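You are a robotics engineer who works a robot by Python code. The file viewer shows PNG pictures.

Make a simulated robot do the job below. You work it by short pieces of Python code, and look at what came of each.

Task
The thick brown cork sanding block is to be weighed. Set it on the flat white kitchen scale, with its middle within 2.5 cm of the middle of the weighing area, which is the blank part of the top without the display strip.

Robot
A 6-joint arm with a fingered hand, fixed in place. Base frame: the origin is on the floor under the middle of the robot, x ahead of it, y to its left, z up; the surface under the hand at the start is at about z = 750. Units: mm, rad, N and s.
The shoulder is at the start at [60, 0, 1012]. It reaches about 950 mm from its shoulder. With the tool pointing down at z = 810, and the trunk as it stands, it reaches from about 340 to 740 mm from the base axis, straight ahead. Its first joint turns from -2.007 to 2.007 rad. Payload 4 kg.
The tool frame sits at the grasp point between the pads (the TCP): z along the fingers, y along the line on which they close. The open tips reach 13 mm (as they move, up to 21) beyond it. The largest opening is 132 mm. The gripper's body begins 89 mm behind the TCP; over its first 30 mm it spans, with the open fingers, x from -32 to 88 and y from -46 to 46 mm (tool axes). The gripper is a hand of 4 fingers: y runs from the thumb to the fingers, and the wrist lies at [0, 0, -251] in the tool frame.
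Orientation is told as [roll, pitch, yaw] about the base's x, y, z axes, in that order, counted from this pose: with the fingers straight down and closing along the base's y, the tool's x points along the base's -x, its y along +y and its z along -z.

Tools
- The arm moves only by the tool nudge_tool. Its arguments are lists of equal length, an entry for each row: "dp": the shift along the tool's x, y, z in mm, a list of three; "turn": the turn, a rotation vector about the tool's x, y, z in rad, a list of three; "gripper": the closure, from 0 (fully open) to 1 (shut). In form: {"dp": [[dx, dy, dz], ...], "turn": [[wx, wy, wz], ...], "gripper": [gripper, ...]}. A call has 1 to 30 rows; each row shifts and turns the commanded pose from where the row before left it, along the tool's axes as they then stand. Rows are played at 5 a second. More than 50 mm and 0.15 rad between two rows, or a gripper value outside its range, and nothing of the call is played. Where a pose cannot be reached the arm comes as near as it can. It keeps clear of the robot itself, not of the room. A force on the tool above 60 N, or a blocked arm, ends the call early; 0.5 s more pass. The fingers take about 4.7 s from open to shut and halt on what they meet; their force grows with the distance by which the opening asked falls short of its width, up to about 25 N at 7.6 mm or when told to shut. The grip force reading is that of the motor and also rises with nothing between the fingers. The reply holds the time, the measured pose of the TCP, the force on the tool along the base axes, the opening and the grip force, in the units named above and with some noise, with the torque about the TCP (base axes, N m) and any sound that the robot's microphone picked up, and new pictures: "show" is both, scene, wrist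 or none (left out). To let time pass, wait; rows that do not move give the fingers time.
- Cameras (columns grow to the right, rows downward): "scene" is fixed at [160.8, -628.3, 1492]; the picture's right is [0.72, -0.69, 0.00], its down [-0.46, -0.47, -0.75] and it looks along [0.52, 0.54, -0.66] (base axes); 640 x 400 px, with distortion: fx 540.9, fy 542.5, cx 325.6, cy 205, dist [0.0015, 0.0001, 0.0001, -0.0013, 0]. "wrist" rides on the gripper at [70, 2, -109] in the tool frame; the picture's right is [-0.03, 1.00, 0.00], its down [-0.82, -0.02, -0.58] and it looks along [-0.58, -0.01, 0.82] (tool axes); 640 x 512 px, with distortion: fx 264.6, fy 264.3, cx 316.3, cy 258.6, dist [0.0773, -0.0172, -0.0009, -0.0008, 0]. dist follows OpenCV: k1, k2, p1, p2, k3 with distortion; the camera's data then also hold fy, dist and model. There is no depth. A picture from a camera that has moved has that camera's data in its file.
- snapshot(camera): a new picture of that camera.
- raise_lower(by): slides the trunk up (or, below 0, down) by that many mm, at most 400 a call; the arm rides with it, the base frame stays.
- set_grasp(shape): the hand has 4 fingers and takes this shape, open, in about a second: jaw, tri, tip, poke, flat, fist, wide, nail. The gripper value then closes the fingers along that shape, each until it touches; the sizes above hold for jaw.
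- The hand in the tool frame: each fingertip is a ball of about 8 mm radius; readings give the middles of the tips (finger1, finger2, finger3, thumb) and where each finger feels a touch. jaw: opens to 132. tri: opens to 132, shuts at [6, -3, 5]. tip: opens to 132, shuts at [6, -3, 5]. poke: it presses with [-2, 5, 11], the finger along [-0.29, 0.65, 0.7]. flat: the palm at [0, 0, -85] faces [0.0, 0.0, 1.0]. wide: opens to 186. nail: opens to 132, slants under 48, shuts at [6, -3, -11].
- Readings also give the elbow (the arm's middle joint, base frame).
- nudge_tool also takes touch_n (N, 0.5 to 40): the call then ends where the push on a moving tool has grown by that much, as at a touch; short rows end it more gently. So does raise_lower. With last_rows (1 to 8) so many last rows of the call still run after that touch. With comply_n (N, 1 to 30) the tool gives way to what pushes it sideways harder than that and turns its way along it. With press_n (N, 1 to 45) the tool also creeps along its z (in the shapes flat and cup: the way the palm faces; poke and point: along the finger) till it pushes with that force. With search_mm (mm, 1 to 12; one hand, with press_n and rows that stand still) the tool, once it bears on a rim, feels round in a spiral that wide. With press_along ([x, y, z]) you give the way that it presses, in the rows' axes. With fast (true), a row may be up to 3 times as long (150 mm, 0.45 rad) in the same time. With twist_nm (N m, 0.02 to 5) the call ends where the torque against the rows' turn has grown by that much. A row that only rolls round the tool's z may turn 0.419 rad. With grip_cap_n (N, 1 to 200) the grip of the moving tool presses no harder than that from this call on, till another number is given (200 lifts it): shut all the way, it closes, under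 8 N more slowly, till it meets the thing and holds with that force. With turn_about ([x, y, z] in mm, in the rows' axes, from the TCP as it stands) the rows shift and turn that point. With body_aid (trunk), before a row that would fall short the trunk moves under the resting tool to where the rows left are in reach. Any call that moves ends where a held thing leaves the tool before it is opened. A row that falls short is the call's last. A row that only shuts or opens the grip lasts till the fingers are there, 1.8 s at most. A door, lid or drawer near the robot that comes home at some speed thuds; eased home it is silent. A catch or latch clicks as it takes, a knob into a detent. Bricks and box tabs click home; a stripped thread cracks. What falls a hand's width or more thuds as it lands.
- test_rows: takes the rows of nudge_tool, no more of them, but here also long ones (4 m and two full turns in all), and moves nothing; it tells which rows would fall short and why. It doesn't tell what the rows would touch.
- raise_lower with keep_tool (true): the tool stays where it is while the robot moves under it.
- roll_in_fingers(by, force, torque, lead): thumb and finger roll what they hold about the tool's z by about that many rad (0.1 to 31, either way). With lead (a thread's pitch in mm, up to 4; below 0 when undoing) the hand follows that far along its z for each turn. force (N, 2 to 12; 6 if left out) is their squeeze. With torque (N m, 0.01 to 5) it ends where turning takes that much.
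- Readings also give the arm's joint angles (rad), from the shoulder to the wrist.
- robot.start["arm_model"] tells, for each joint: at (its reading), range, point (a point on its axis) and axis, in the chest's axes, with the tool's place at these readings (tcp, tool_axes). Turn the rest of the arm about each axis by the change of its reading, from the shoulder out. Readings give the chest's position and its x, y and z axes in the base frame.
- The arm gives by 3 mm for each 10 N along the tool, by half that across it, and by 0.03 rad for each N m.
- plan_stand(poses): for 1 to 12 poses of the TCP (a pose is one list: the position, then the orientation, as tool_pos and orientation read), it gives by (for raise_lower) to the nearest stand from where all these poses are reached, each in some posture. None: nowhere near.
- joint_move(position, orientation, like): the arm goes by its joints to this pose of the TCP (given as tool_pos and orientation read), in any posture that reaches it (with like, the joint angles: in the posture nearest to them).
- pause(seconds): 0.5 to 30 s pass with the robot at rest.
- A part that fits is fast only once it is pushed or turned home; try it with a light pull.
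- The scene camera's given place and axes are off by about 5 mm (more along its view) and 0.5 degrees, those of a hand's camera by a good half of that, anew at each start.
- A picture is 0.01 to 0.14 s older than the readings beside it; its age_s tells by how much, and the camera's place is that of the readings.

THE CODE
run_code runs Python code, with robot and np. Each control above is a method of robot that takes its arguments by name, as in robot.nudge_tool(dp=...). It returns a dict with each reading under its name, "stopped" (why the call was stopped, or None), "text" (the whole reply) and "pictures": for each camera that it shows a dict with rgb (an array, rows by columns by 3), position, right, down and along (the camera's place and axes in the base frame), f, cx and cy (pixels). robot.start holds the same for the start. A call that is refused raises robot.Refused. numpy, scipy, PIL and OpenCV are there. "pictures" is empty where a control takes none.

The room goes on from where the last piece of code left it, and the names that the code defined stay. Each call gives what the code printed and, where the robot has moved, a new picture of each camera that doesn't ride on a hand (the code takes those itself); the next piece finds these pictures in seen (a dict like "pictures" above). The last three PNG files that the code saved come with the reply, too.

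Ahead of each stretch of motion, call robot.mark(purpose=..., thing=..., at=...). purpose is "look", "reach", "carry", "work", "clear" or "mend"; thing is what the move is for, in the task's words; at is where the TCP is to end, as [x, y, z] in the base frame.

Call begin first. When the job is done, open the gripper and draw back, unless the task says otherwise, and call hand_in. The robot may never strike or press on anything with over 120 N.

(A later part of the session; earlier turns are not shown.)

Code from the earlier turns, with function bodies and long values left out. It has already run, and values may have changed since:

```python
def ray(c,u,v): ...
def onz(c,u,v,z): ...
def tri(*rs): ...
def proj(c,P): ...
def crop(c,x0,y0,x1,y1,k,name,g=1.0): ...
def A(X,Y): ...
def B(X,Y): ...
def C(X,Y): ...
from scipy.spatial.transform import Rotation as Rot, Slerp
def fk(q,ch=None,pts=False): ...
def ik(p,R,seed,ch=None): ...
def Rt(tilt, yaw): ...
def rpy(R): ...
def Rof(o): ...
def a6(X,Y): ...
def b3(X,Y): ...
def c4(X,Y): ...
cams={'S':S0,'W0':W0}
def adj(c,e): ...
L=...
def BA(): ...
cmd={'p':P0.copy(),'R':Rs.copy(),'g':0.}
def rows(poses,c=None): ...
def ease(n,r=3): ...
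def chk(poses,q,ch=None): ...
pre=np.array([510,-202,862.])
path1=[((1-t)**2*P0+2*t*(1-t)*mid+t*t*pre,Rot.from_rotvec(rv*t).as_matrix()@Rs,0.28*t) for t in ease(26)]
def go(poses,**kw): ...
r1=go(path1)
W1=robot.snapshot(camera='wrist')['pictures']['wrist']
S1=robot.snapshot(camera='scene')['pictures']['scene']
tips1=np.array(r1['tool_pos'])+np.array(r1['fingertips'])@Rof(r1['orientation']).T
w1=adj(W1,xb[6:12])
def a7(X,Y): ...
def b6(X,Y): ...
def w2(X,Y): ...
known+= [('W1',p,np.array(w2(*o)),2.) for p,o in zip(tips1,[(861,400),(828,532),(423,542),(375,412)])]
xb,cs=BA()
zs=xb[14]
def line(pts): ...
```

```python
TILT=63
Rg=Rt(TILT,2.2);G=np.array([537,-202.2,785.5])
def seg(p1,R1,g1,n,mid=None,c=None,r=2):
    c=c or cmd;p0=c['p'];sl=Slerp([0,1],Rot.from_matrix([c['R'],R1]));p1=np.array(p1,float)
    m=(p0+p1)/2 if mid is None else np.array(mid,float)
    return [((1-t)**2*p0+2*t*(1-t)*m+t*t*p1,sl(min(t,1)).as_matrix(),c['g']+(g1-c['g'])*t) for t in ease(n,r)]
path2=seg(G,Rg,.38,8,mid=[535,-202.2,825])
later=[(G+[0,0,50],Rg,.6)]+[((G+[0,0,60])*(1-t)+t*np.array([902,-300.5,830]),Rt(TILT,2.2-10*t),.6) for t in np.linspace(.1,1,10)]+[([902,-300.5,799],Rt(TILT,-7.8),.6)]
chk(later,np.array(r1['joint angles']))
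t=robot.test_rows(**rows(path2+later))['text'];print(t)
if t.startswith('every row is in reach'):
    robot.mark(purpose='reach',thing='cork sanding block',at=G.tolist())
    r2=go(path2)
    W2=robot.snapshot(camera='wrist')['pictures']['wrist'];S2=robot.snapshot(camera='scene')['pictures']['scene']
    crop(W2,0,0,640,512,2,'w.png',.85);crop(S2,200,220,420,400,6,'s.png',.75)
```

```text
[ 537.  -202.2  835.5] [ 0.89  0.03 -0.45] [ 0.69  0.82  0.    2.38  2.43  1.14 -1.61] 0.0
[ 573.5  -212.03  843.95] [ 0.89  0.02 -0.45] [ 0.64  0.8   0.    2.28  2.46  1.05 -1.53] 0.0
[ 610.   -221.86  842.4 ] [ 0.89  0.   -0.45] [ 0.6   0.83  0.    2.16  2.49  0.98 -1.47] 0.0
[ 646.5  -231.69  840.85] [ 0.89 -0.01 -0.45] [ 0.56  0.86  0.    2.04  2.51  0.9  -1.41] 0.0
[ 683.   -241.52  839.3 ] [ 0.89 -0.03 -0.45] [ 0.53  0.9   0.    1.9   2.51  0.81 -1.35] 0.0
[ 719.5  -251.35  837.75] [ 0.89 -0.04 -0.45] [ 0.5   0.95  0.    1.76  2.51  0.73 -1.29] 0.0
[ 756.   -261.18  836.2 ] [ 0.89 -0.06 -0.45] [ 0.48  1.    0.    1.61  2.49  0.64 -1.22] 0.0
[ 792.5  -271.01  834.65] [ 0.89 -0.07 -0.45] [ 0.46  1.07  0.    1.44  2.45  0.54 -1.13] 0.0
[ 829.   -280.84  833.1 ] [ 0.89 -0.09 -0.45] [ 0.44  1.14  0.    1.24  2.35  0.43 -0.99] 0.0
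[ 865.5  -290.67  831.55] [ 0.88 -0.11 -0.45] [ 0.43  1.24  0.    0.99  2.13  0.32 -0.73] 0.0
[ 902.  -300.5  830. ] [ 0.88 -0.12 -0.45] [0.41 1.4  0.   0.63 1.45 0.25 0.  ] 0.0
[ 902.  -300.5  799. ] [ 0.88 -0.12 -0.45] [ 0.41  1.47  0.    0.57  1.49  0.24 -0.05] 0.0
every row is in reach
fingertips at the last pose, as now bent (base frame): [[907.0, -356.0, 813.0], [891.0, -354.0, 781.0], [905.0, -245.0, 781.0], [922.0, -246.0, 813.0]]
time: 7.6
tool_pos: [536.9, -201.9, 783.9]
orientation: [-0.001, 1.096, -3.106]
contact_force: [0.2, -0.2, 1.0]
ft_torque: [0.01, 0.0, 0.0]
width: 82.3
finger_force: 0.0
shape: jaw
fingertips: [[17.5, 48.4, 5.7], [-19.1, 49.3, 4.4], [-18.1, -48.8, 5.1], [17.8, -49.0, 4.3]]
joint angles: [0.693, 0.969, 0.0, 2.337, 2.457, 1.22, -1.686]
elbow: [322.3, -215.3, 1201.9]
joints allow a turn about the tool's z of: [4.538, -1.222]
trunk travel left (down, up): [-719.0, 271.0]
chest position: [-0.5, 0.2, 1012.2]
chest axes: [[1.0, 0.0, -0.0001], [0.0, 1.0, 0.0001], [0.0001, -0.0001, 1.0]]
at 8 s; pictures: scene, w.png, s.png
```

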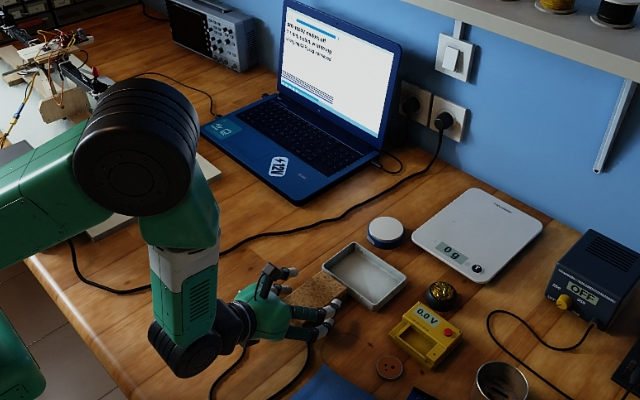

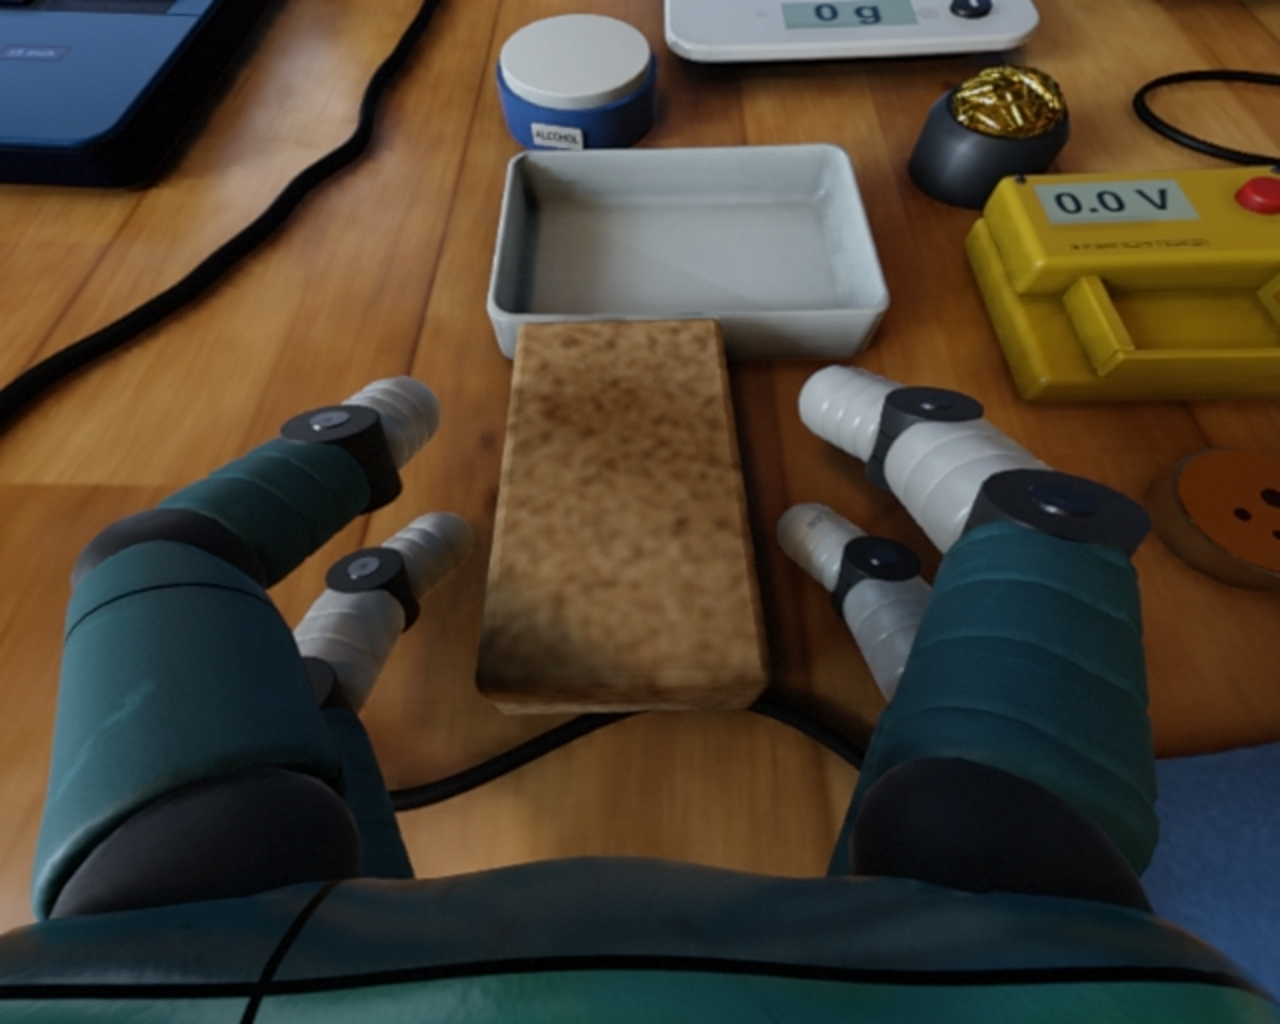

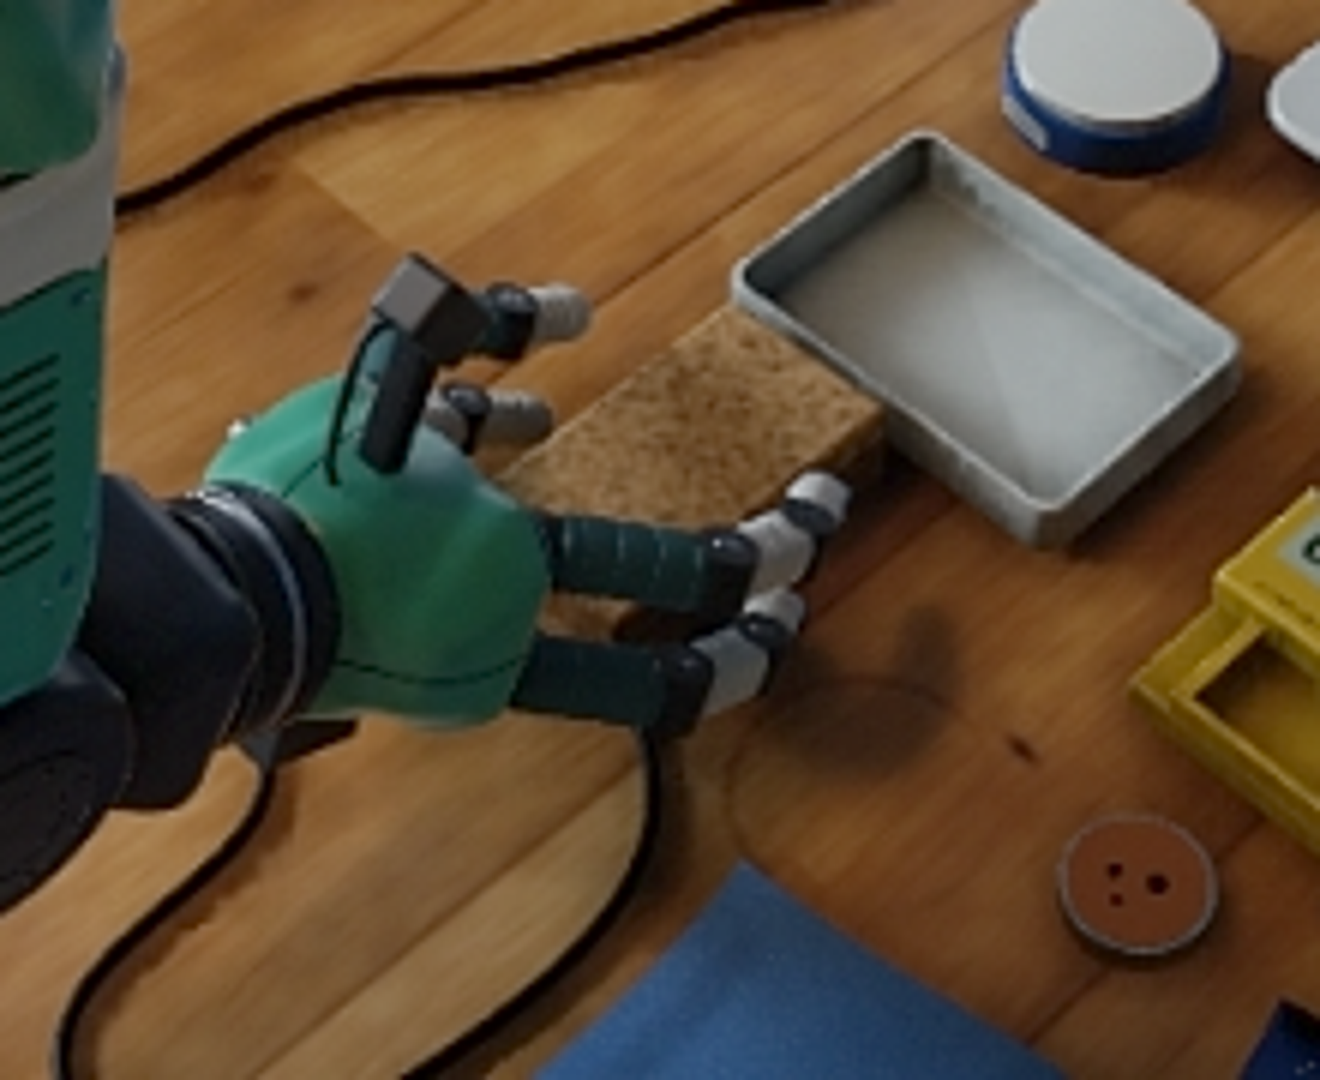

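```python
robot.mark(purpose='reach',thing='cork sanding block',at=G.tolist())
r3=go([(G,Rg,.635)]*2)
W3=robot.snapshot(camera='wrist')['pictures']['wrist'];S3=robot.snapshot(camera='scene')['pictures']['scene']
crop(W3,0,0,640,512,2,'w.png',.85);crop(S3,200,220,420,400,6,'s.png',.75)
```

```text
time: 9.2
tool_pos: [537.6, -202.9, 784.9]
orientation: [-0.001, 1.096, -3.104]
contact_force: [-0.1, 0.7, 1.5]
mean force: [-0.07, -0.22, 0.06]
ft_torque: [-0.01, 0.0, -0.01]
width: 51.2
finger_force: 0.0
shape: jaw
fingertips: [[18.6, 31.3, 5.0], [-17.8, 36.9, 6.8], [-17.5, -37.1, 5.5], [18.3, -32.5, 5.2]]
touch: [-, [-18.1, 31.4, 7.2], [-18.2, -31.3, 5.5], -]
joint angles: [0.693, 0.967, 0.0, 2.337, 2.457, 1.218, -1.686]
elbow: [322.3, -215.3, 1201.9]
joints allow a turn about the tool's z of: [4.538, -1.222]
trunk travel left (down, up): [-719.0, 271.0]
chest position: [-0.6, 0.2, 1012.2]
chest axes: [[1.0, 0.0, 0.0], [0.0, 1.0, 0.0], [0.0, 0.0, 1.0]]
at 10 s; pictures: scene, w.png, s.png
```

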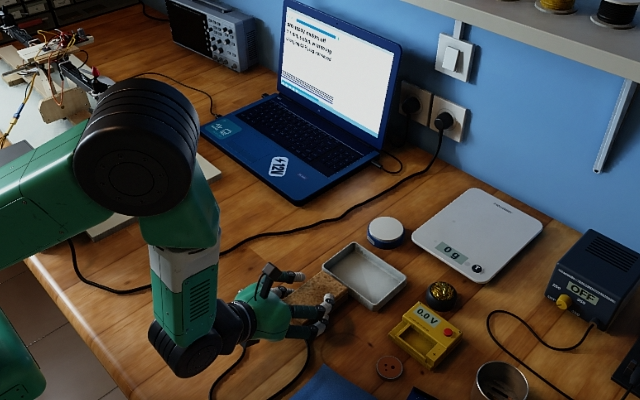

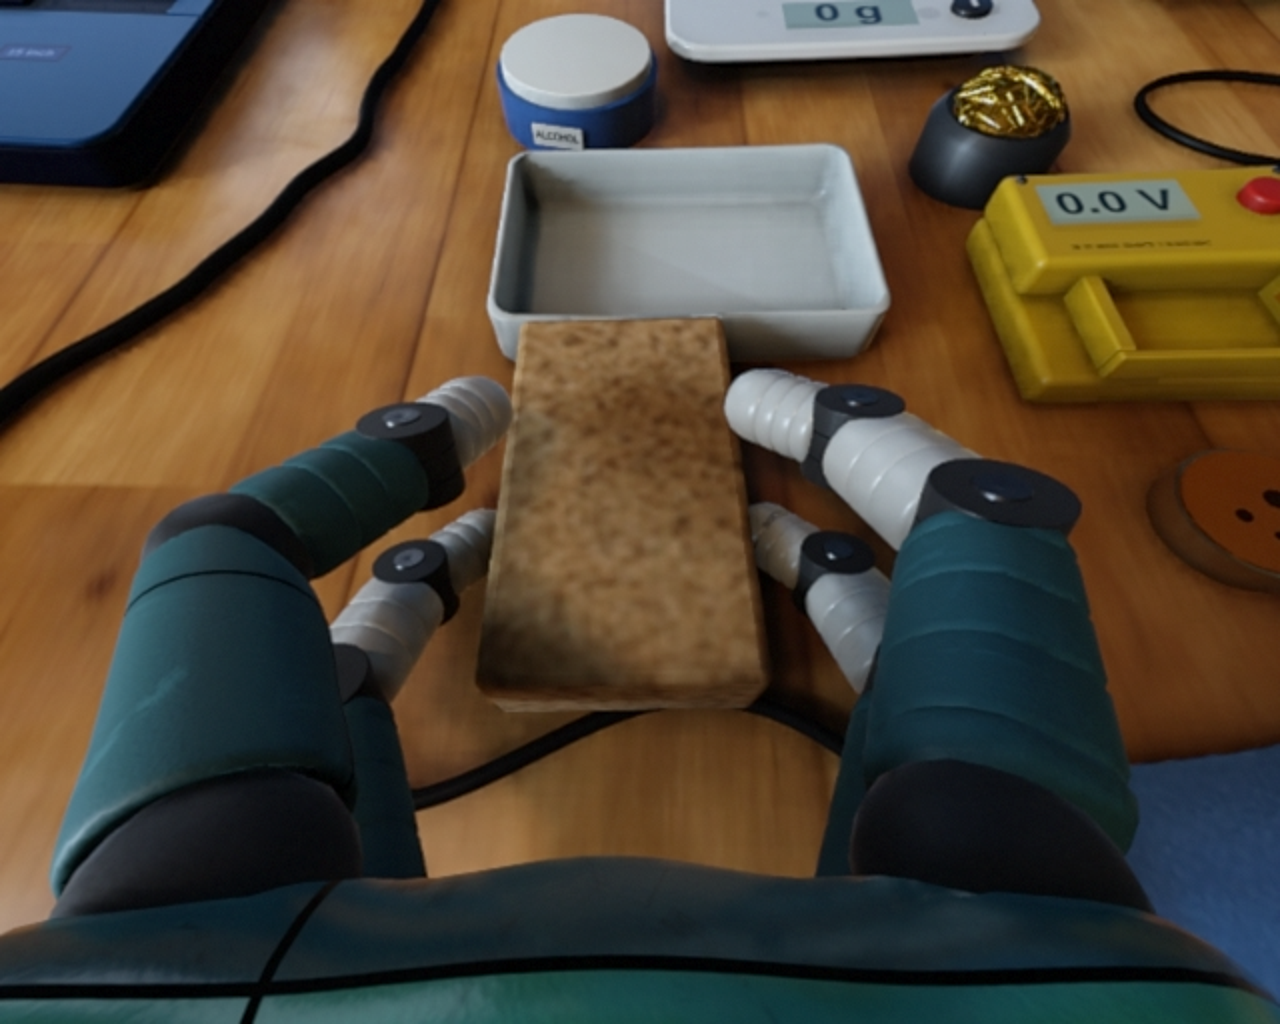

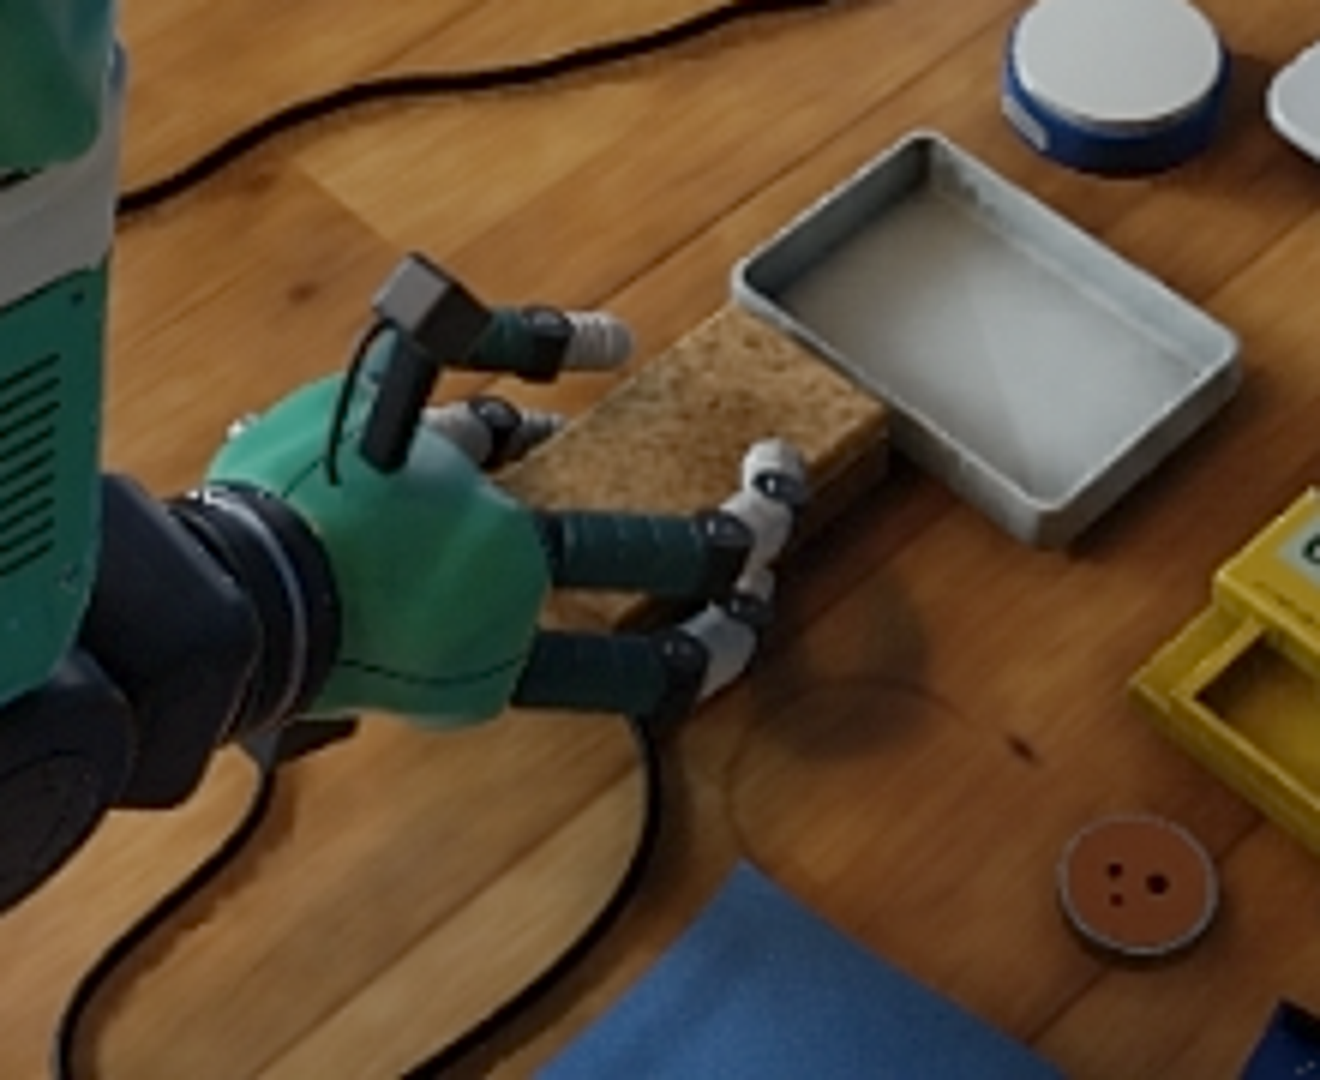

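```python
r4=go([(G,Rg,.78)]*2)
W4=robot.snapshot(camera='wrist')['pictures']['wrist'];S4=robot.snapshot(camera='scene')['pictures']['scene']
crop(W4,0,0,640,512,2,'w.png',.85);crop(S4,200,220,420,400,6,'s.png',.75)
```

```text
time: 15.6
tool_pos: [537.7, -202.9, 784.6]
orientation: [-0.001, 1.096, -3.104]
contact_force: [0.6, 0.8, -0.2]
mean force: [0.03, 0.11, -0.18]
ft_torque: [-0.01, -0.02, -0.01]
width: 34.9
finger_force: 14.0
shape: jaw
fingertips: [[17.6, 2.9, -3.5], [-18.0, 36.3, 5.1], [-17.7, -36.0, 5.2], [18.2, -7.8, -1.8]]
touch: [-, [-17.8, 30.8, 4.9], [-18.1, -31.2, 4.8], -]
joint angles: [0.693, 0.967, 0.0, 2.337, 2.457, 1.218, -1.686]
elbow: [322.3, -215.3, 1201.9]
joints allow a turn about the tool's z of: [4.538, -1.222]
trunk travel left (down, up): [-719.0, 271.0]
chest position: [-0.6, 0.2, 1012.2]
chest axes: [[1.0, 0.0, 0.0], [0.0, 1.0, 0.0], [0.0, 0.0, 1.0]]
at 16 s; pictures: scene, w.png, s.png
```

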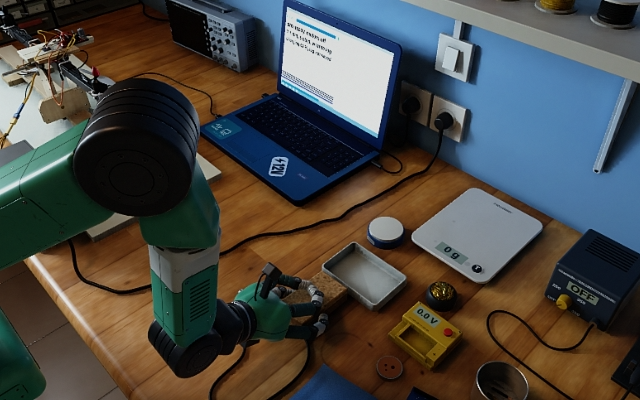

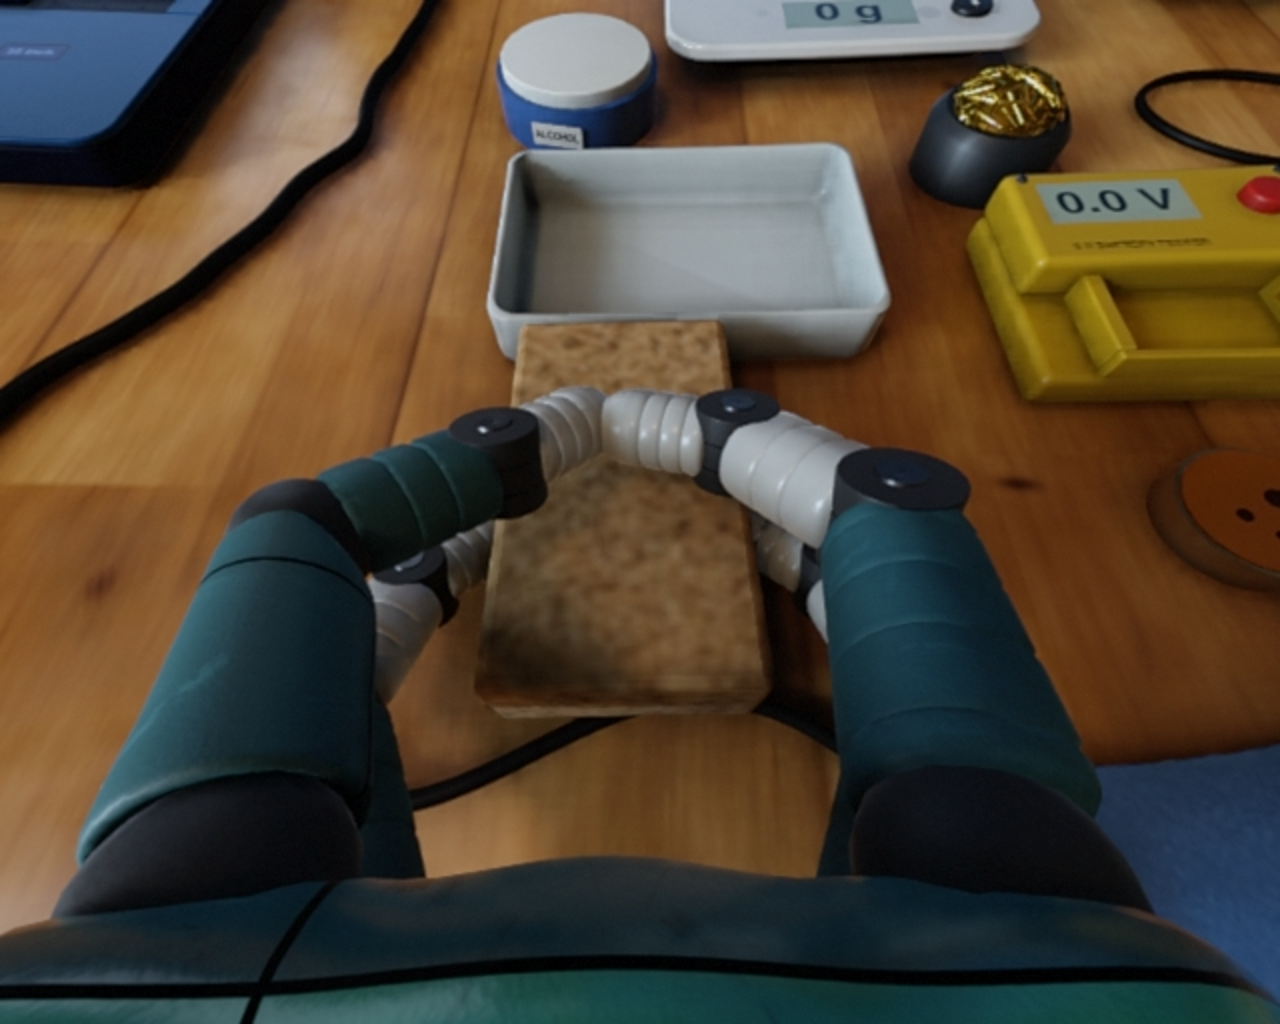

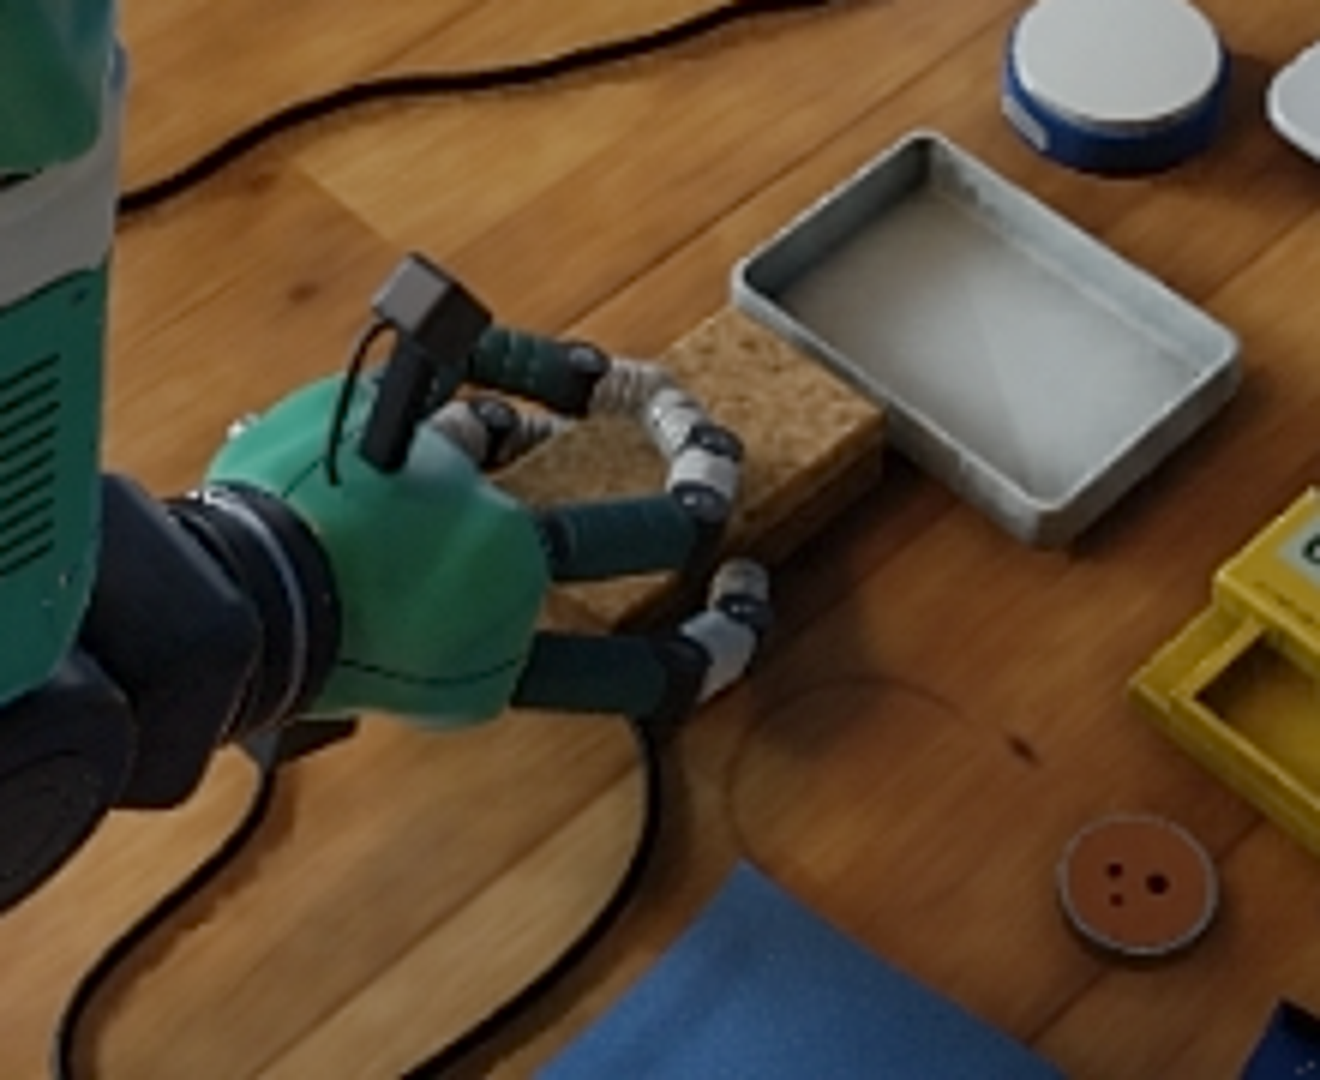

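```python
up=G+[3,0,62]
robot.mark(purpose='carry',thing='cork sanding block',at=up.tolist())
r5=go(seg(up,Rg,.78,7,mid=G+[-3,0,33]))
W5=robot.snapshot(camera='wrist')['pictures']['wrist'];S5=robot.snapshot(camera='scene')['pictures']['scene']
crop(W5,0,0,640,512,2,'w.png',.85);crop(S5,200,200,420,380,6,'s.png',.75)
```

```text
time: 17.6
tool_pos: [540.3, -203.1, 847.4]
orientation: [0.0, 1.096, -3.104]
contact_force: [0.5, 0.2, -0.8]
ft_torque: [-0.02, 0.0, 0.03]
width: 33.9
finger_force: 2.8
shape: jaw
fingertips: [[18.1, 4.1, -2.7], [-18.0, 36.3, 5.1], [-17.7, -36.0, 5.2], [18.6, -10.0, -0.6]]
touch: [-, [-17.1, 31.2, 5.1], [-18.4, -31.3, 4.2], -]
joint angles: [0.688, 0.777, 0.0, 2.379, 2.421, 1.105, -1.581]
elbow: [291.1, -189.6, 1265.1]
joints allow a turn about the tool's z of: [4.538, -1.396]
trunk travel left (down, up): [-719.0, 271.0]
chest position: [-0.6, 0.1, 1012.2]
chest axes: [[1.0, 0.0, 0.0], [0.0, 1.0, 0.0001], [0.0, -0.0001, 1.0]]
at 18 s; pictures: scene, w.png, s.png
```

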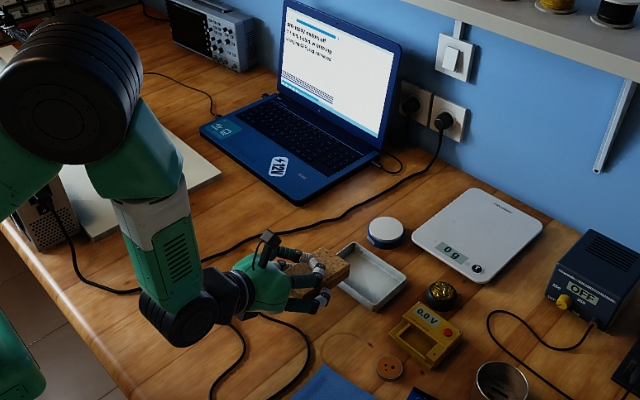

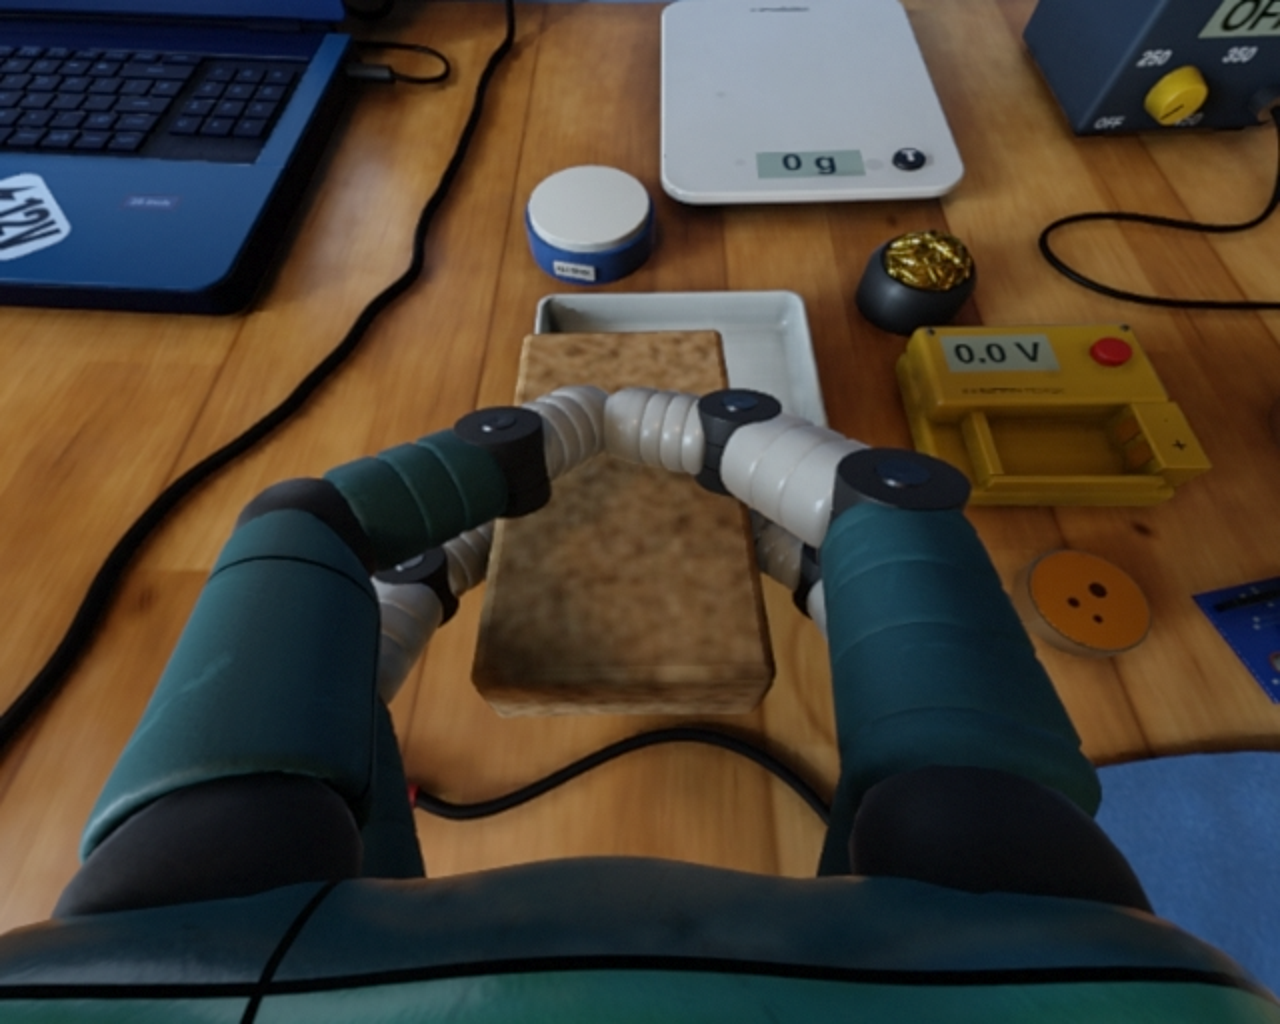

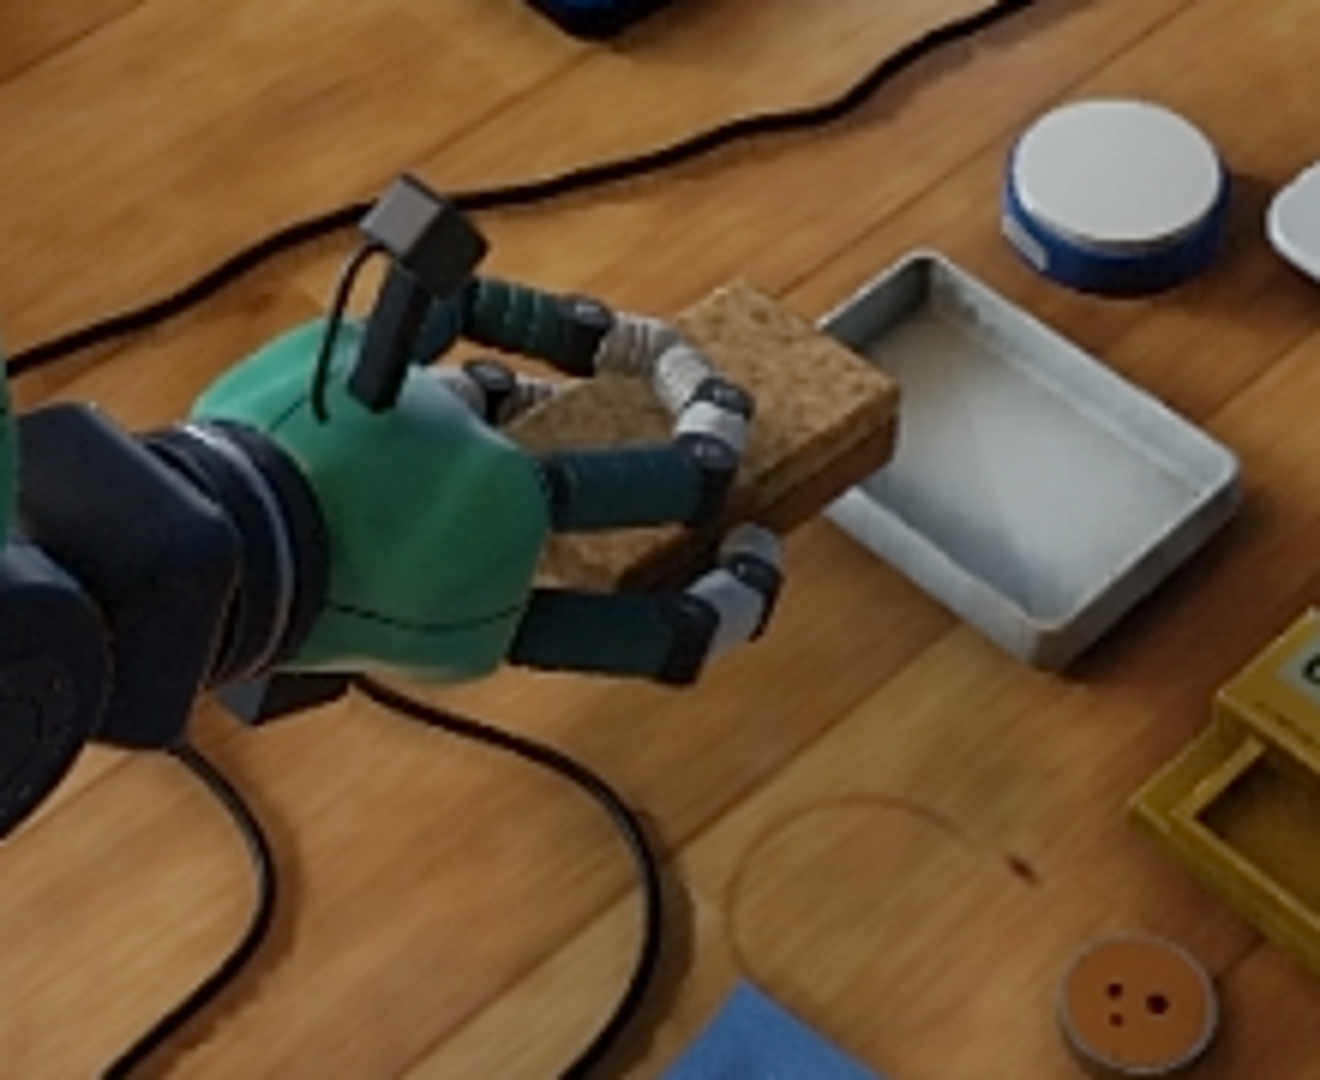

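```python
r6=go([(up,Rg,1.)])
W6=robot.snapshot(camera='wrist')['pictures']['wrist']
crop(W6,0,0,640,512,2,'w.png',.85)
```

```text
time: 23.1
tool_pos: [540.2, -203.2, 847.2]
orientation: [-0.001, 1.096, -3.104]
contact_force: [0.3, -0.1, -1.5]
mean force: [-0.02, 0.02, -0.5]
ft_torque: [0.01, 0.0, -0.01]
width: 36.9
finger_force: 24.6
shape: jaw
fingertips: [[18.6, 10.4, 0.6], [-18.0, 36.3, 5.1], [-17.7, -36.0, 5.2], [17.4, -13.5, 1.6]]
touch: [-, [-17.8, 31.1, 4.6], [-17.4, -30.7, 4.3], -]
joint angles: [0.688, 0.777, 0.0, 2.379, 2.421, 1.105, -1.581]
elbow: [291.1, -189.6, 1265.1]
joints allow a turn about the tool's z of: [4.538, -1.396]
trunk travel left (down, up): [-719.0, 271.0]
chest position: [-0.6, 0.2, 1012.2]
chest axes: [[1.0, 0.0, 0.0], [0.0, 1.0, 0.0], [0.0, 0.0, 1.0]]
at 24 s; pictures: scene, w.png
```

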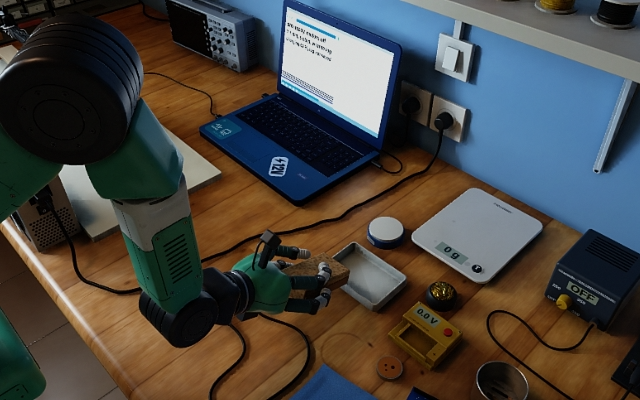

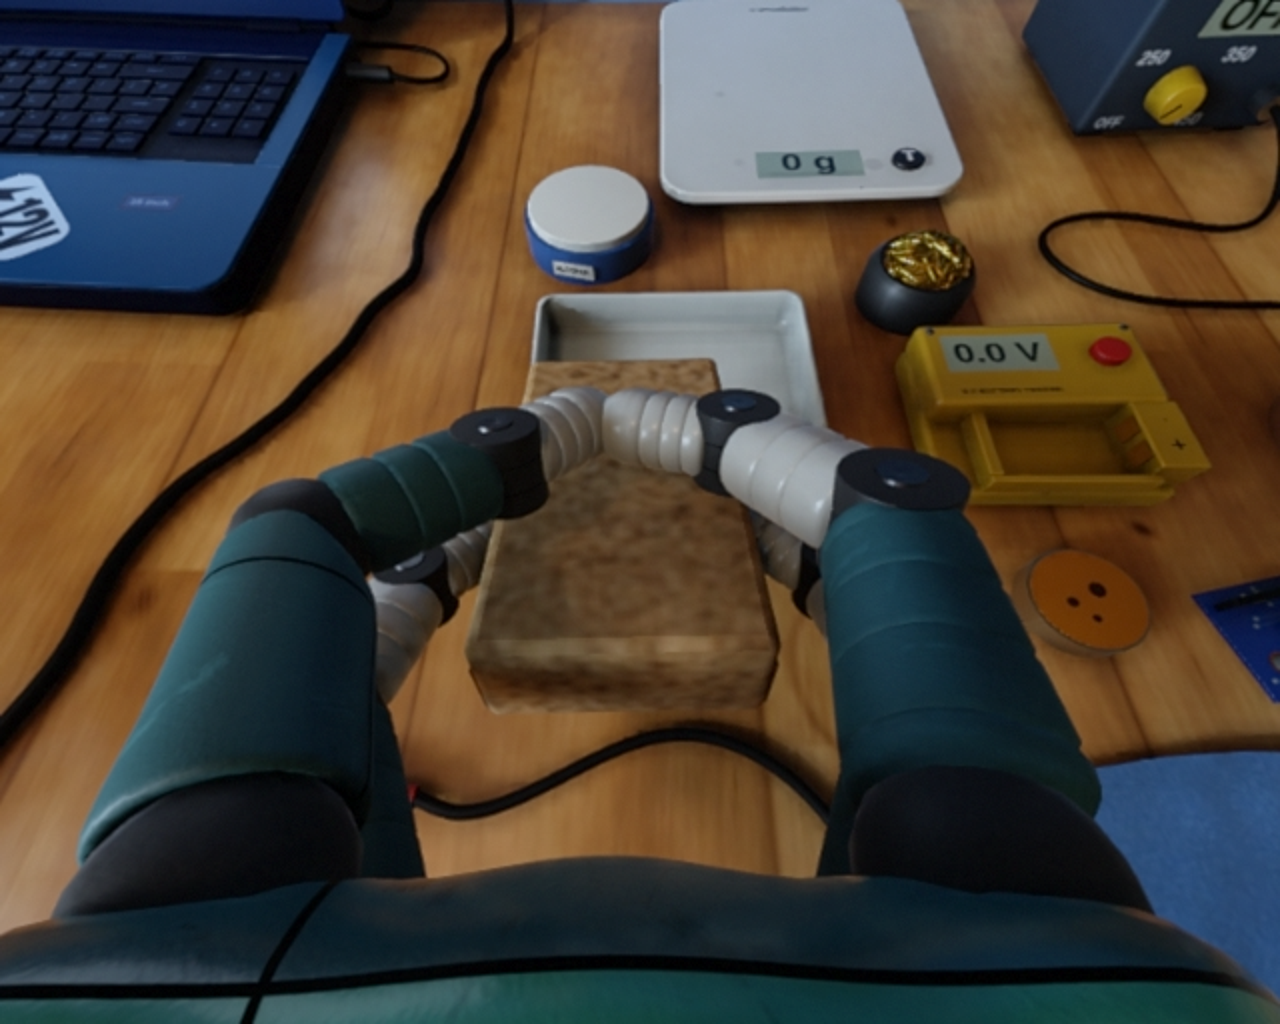

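```python
Rp=Rt(TILT,-7.5);PL=np.array([903,-300.5,801.8]);hov=np.array([903,-300.5,850.])
pc=seg(hov,Rp,1.,17,mid=[800,-272,900],r=4)
robot.mark(purpose='carry',thing='cork sanding block',at=PL.tolist())
r7=go(pc,show='wrist')
if r7['stopped'] is None and np.linalg.norm(np.array(r7['tool_pos'])-hov)<6 and 'touch' in r7['text']:
    r8=go(seg(PL,Rp,1.,10),touch_n=5,show='both')
    W8=r8['pictures']['wrist'];S8=r8['pictures']['scene']
    crop(W8,0,0,640,512,2,'w.png',.85);crop(S8,350,140,570,320,6,'s.png',.75)
crop(r7['pictures']['wrist'],0,0,640,512,1,'a.png',.85)
```

```text
time: 28.4
tool_pos: [904.7, -301.5, 848.3]
orientation: [-0.008, 1.098, 3.003]
contact_force: [-0.5, -0.4, -0.3]
ft_torque: [-0.01, -0.01, -0.02]
width: 35.7
finger_force: 22.6
shape: jaw
fingertips: [[17.5, 2.7, -3.7], [-18.0, 36.3, 5.1], [-17.7, -36.0, 5.2], [17.3, -8.6, -1.7]]
touch: [-, [-17.1, 30.8, 5.2], [-18.6, -31.0, 5.5], -]
joint angles: [0.414, 1.381, 0.0, 0.602, 1.285, 0.265, 0.168]
elbow: [415.3, -156.0, 1047.3]
joints allow a turn about the tool's z of: [2.793, -3.142]
trunk travel left (down, up): [-719.0, 271.0]
chest position: [-0.6, 0.2, 1012.2]
chest axes: [[1.0, 0.0, 0.0], [0.0, 1.0, 0.0], [0.0, 0.0, 1.0]]
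time: 31.5
tool_pos: [902.9, -300.7, 801.5]
orientation: [-0.008, 1.098, 3.005]
contact_force: [0.7, -0.2, -0.3]
ft_torque: [-0.02, -0.02, 0.01]
width: 37.8
finger_force: 16.0
shape: jaw
fingertips: [[18.3, 12.5, 1.0], [-18.0, 36.3, 5.1], [-18.5, -36.3, 4.8], [18.0, -16.2, 1.9]]
touch: [-, [-17.5, 31.9, 4.9], [-17.9, -30.7, 4.7], -]
joint angles: [0.414, 1.466, 0.0, 0.562, 1.459, 0.257, -0.014]
elbow: [417.0, -155.2, 1016.7]
joints allow a turn about the tool's z of: [2.967, -2.967]
trunk travel left (down, up): [-719.0, 271.0]
chest position: [-0.6, 0.2, 1012.2]
chest axes: [[1.0, 0.0, 0.0], [0.0, 1.0, 0.0], [0.0, 0.0, 1.0]]
at 32 s; pictures: scene, w.png, s.png, a.png
```

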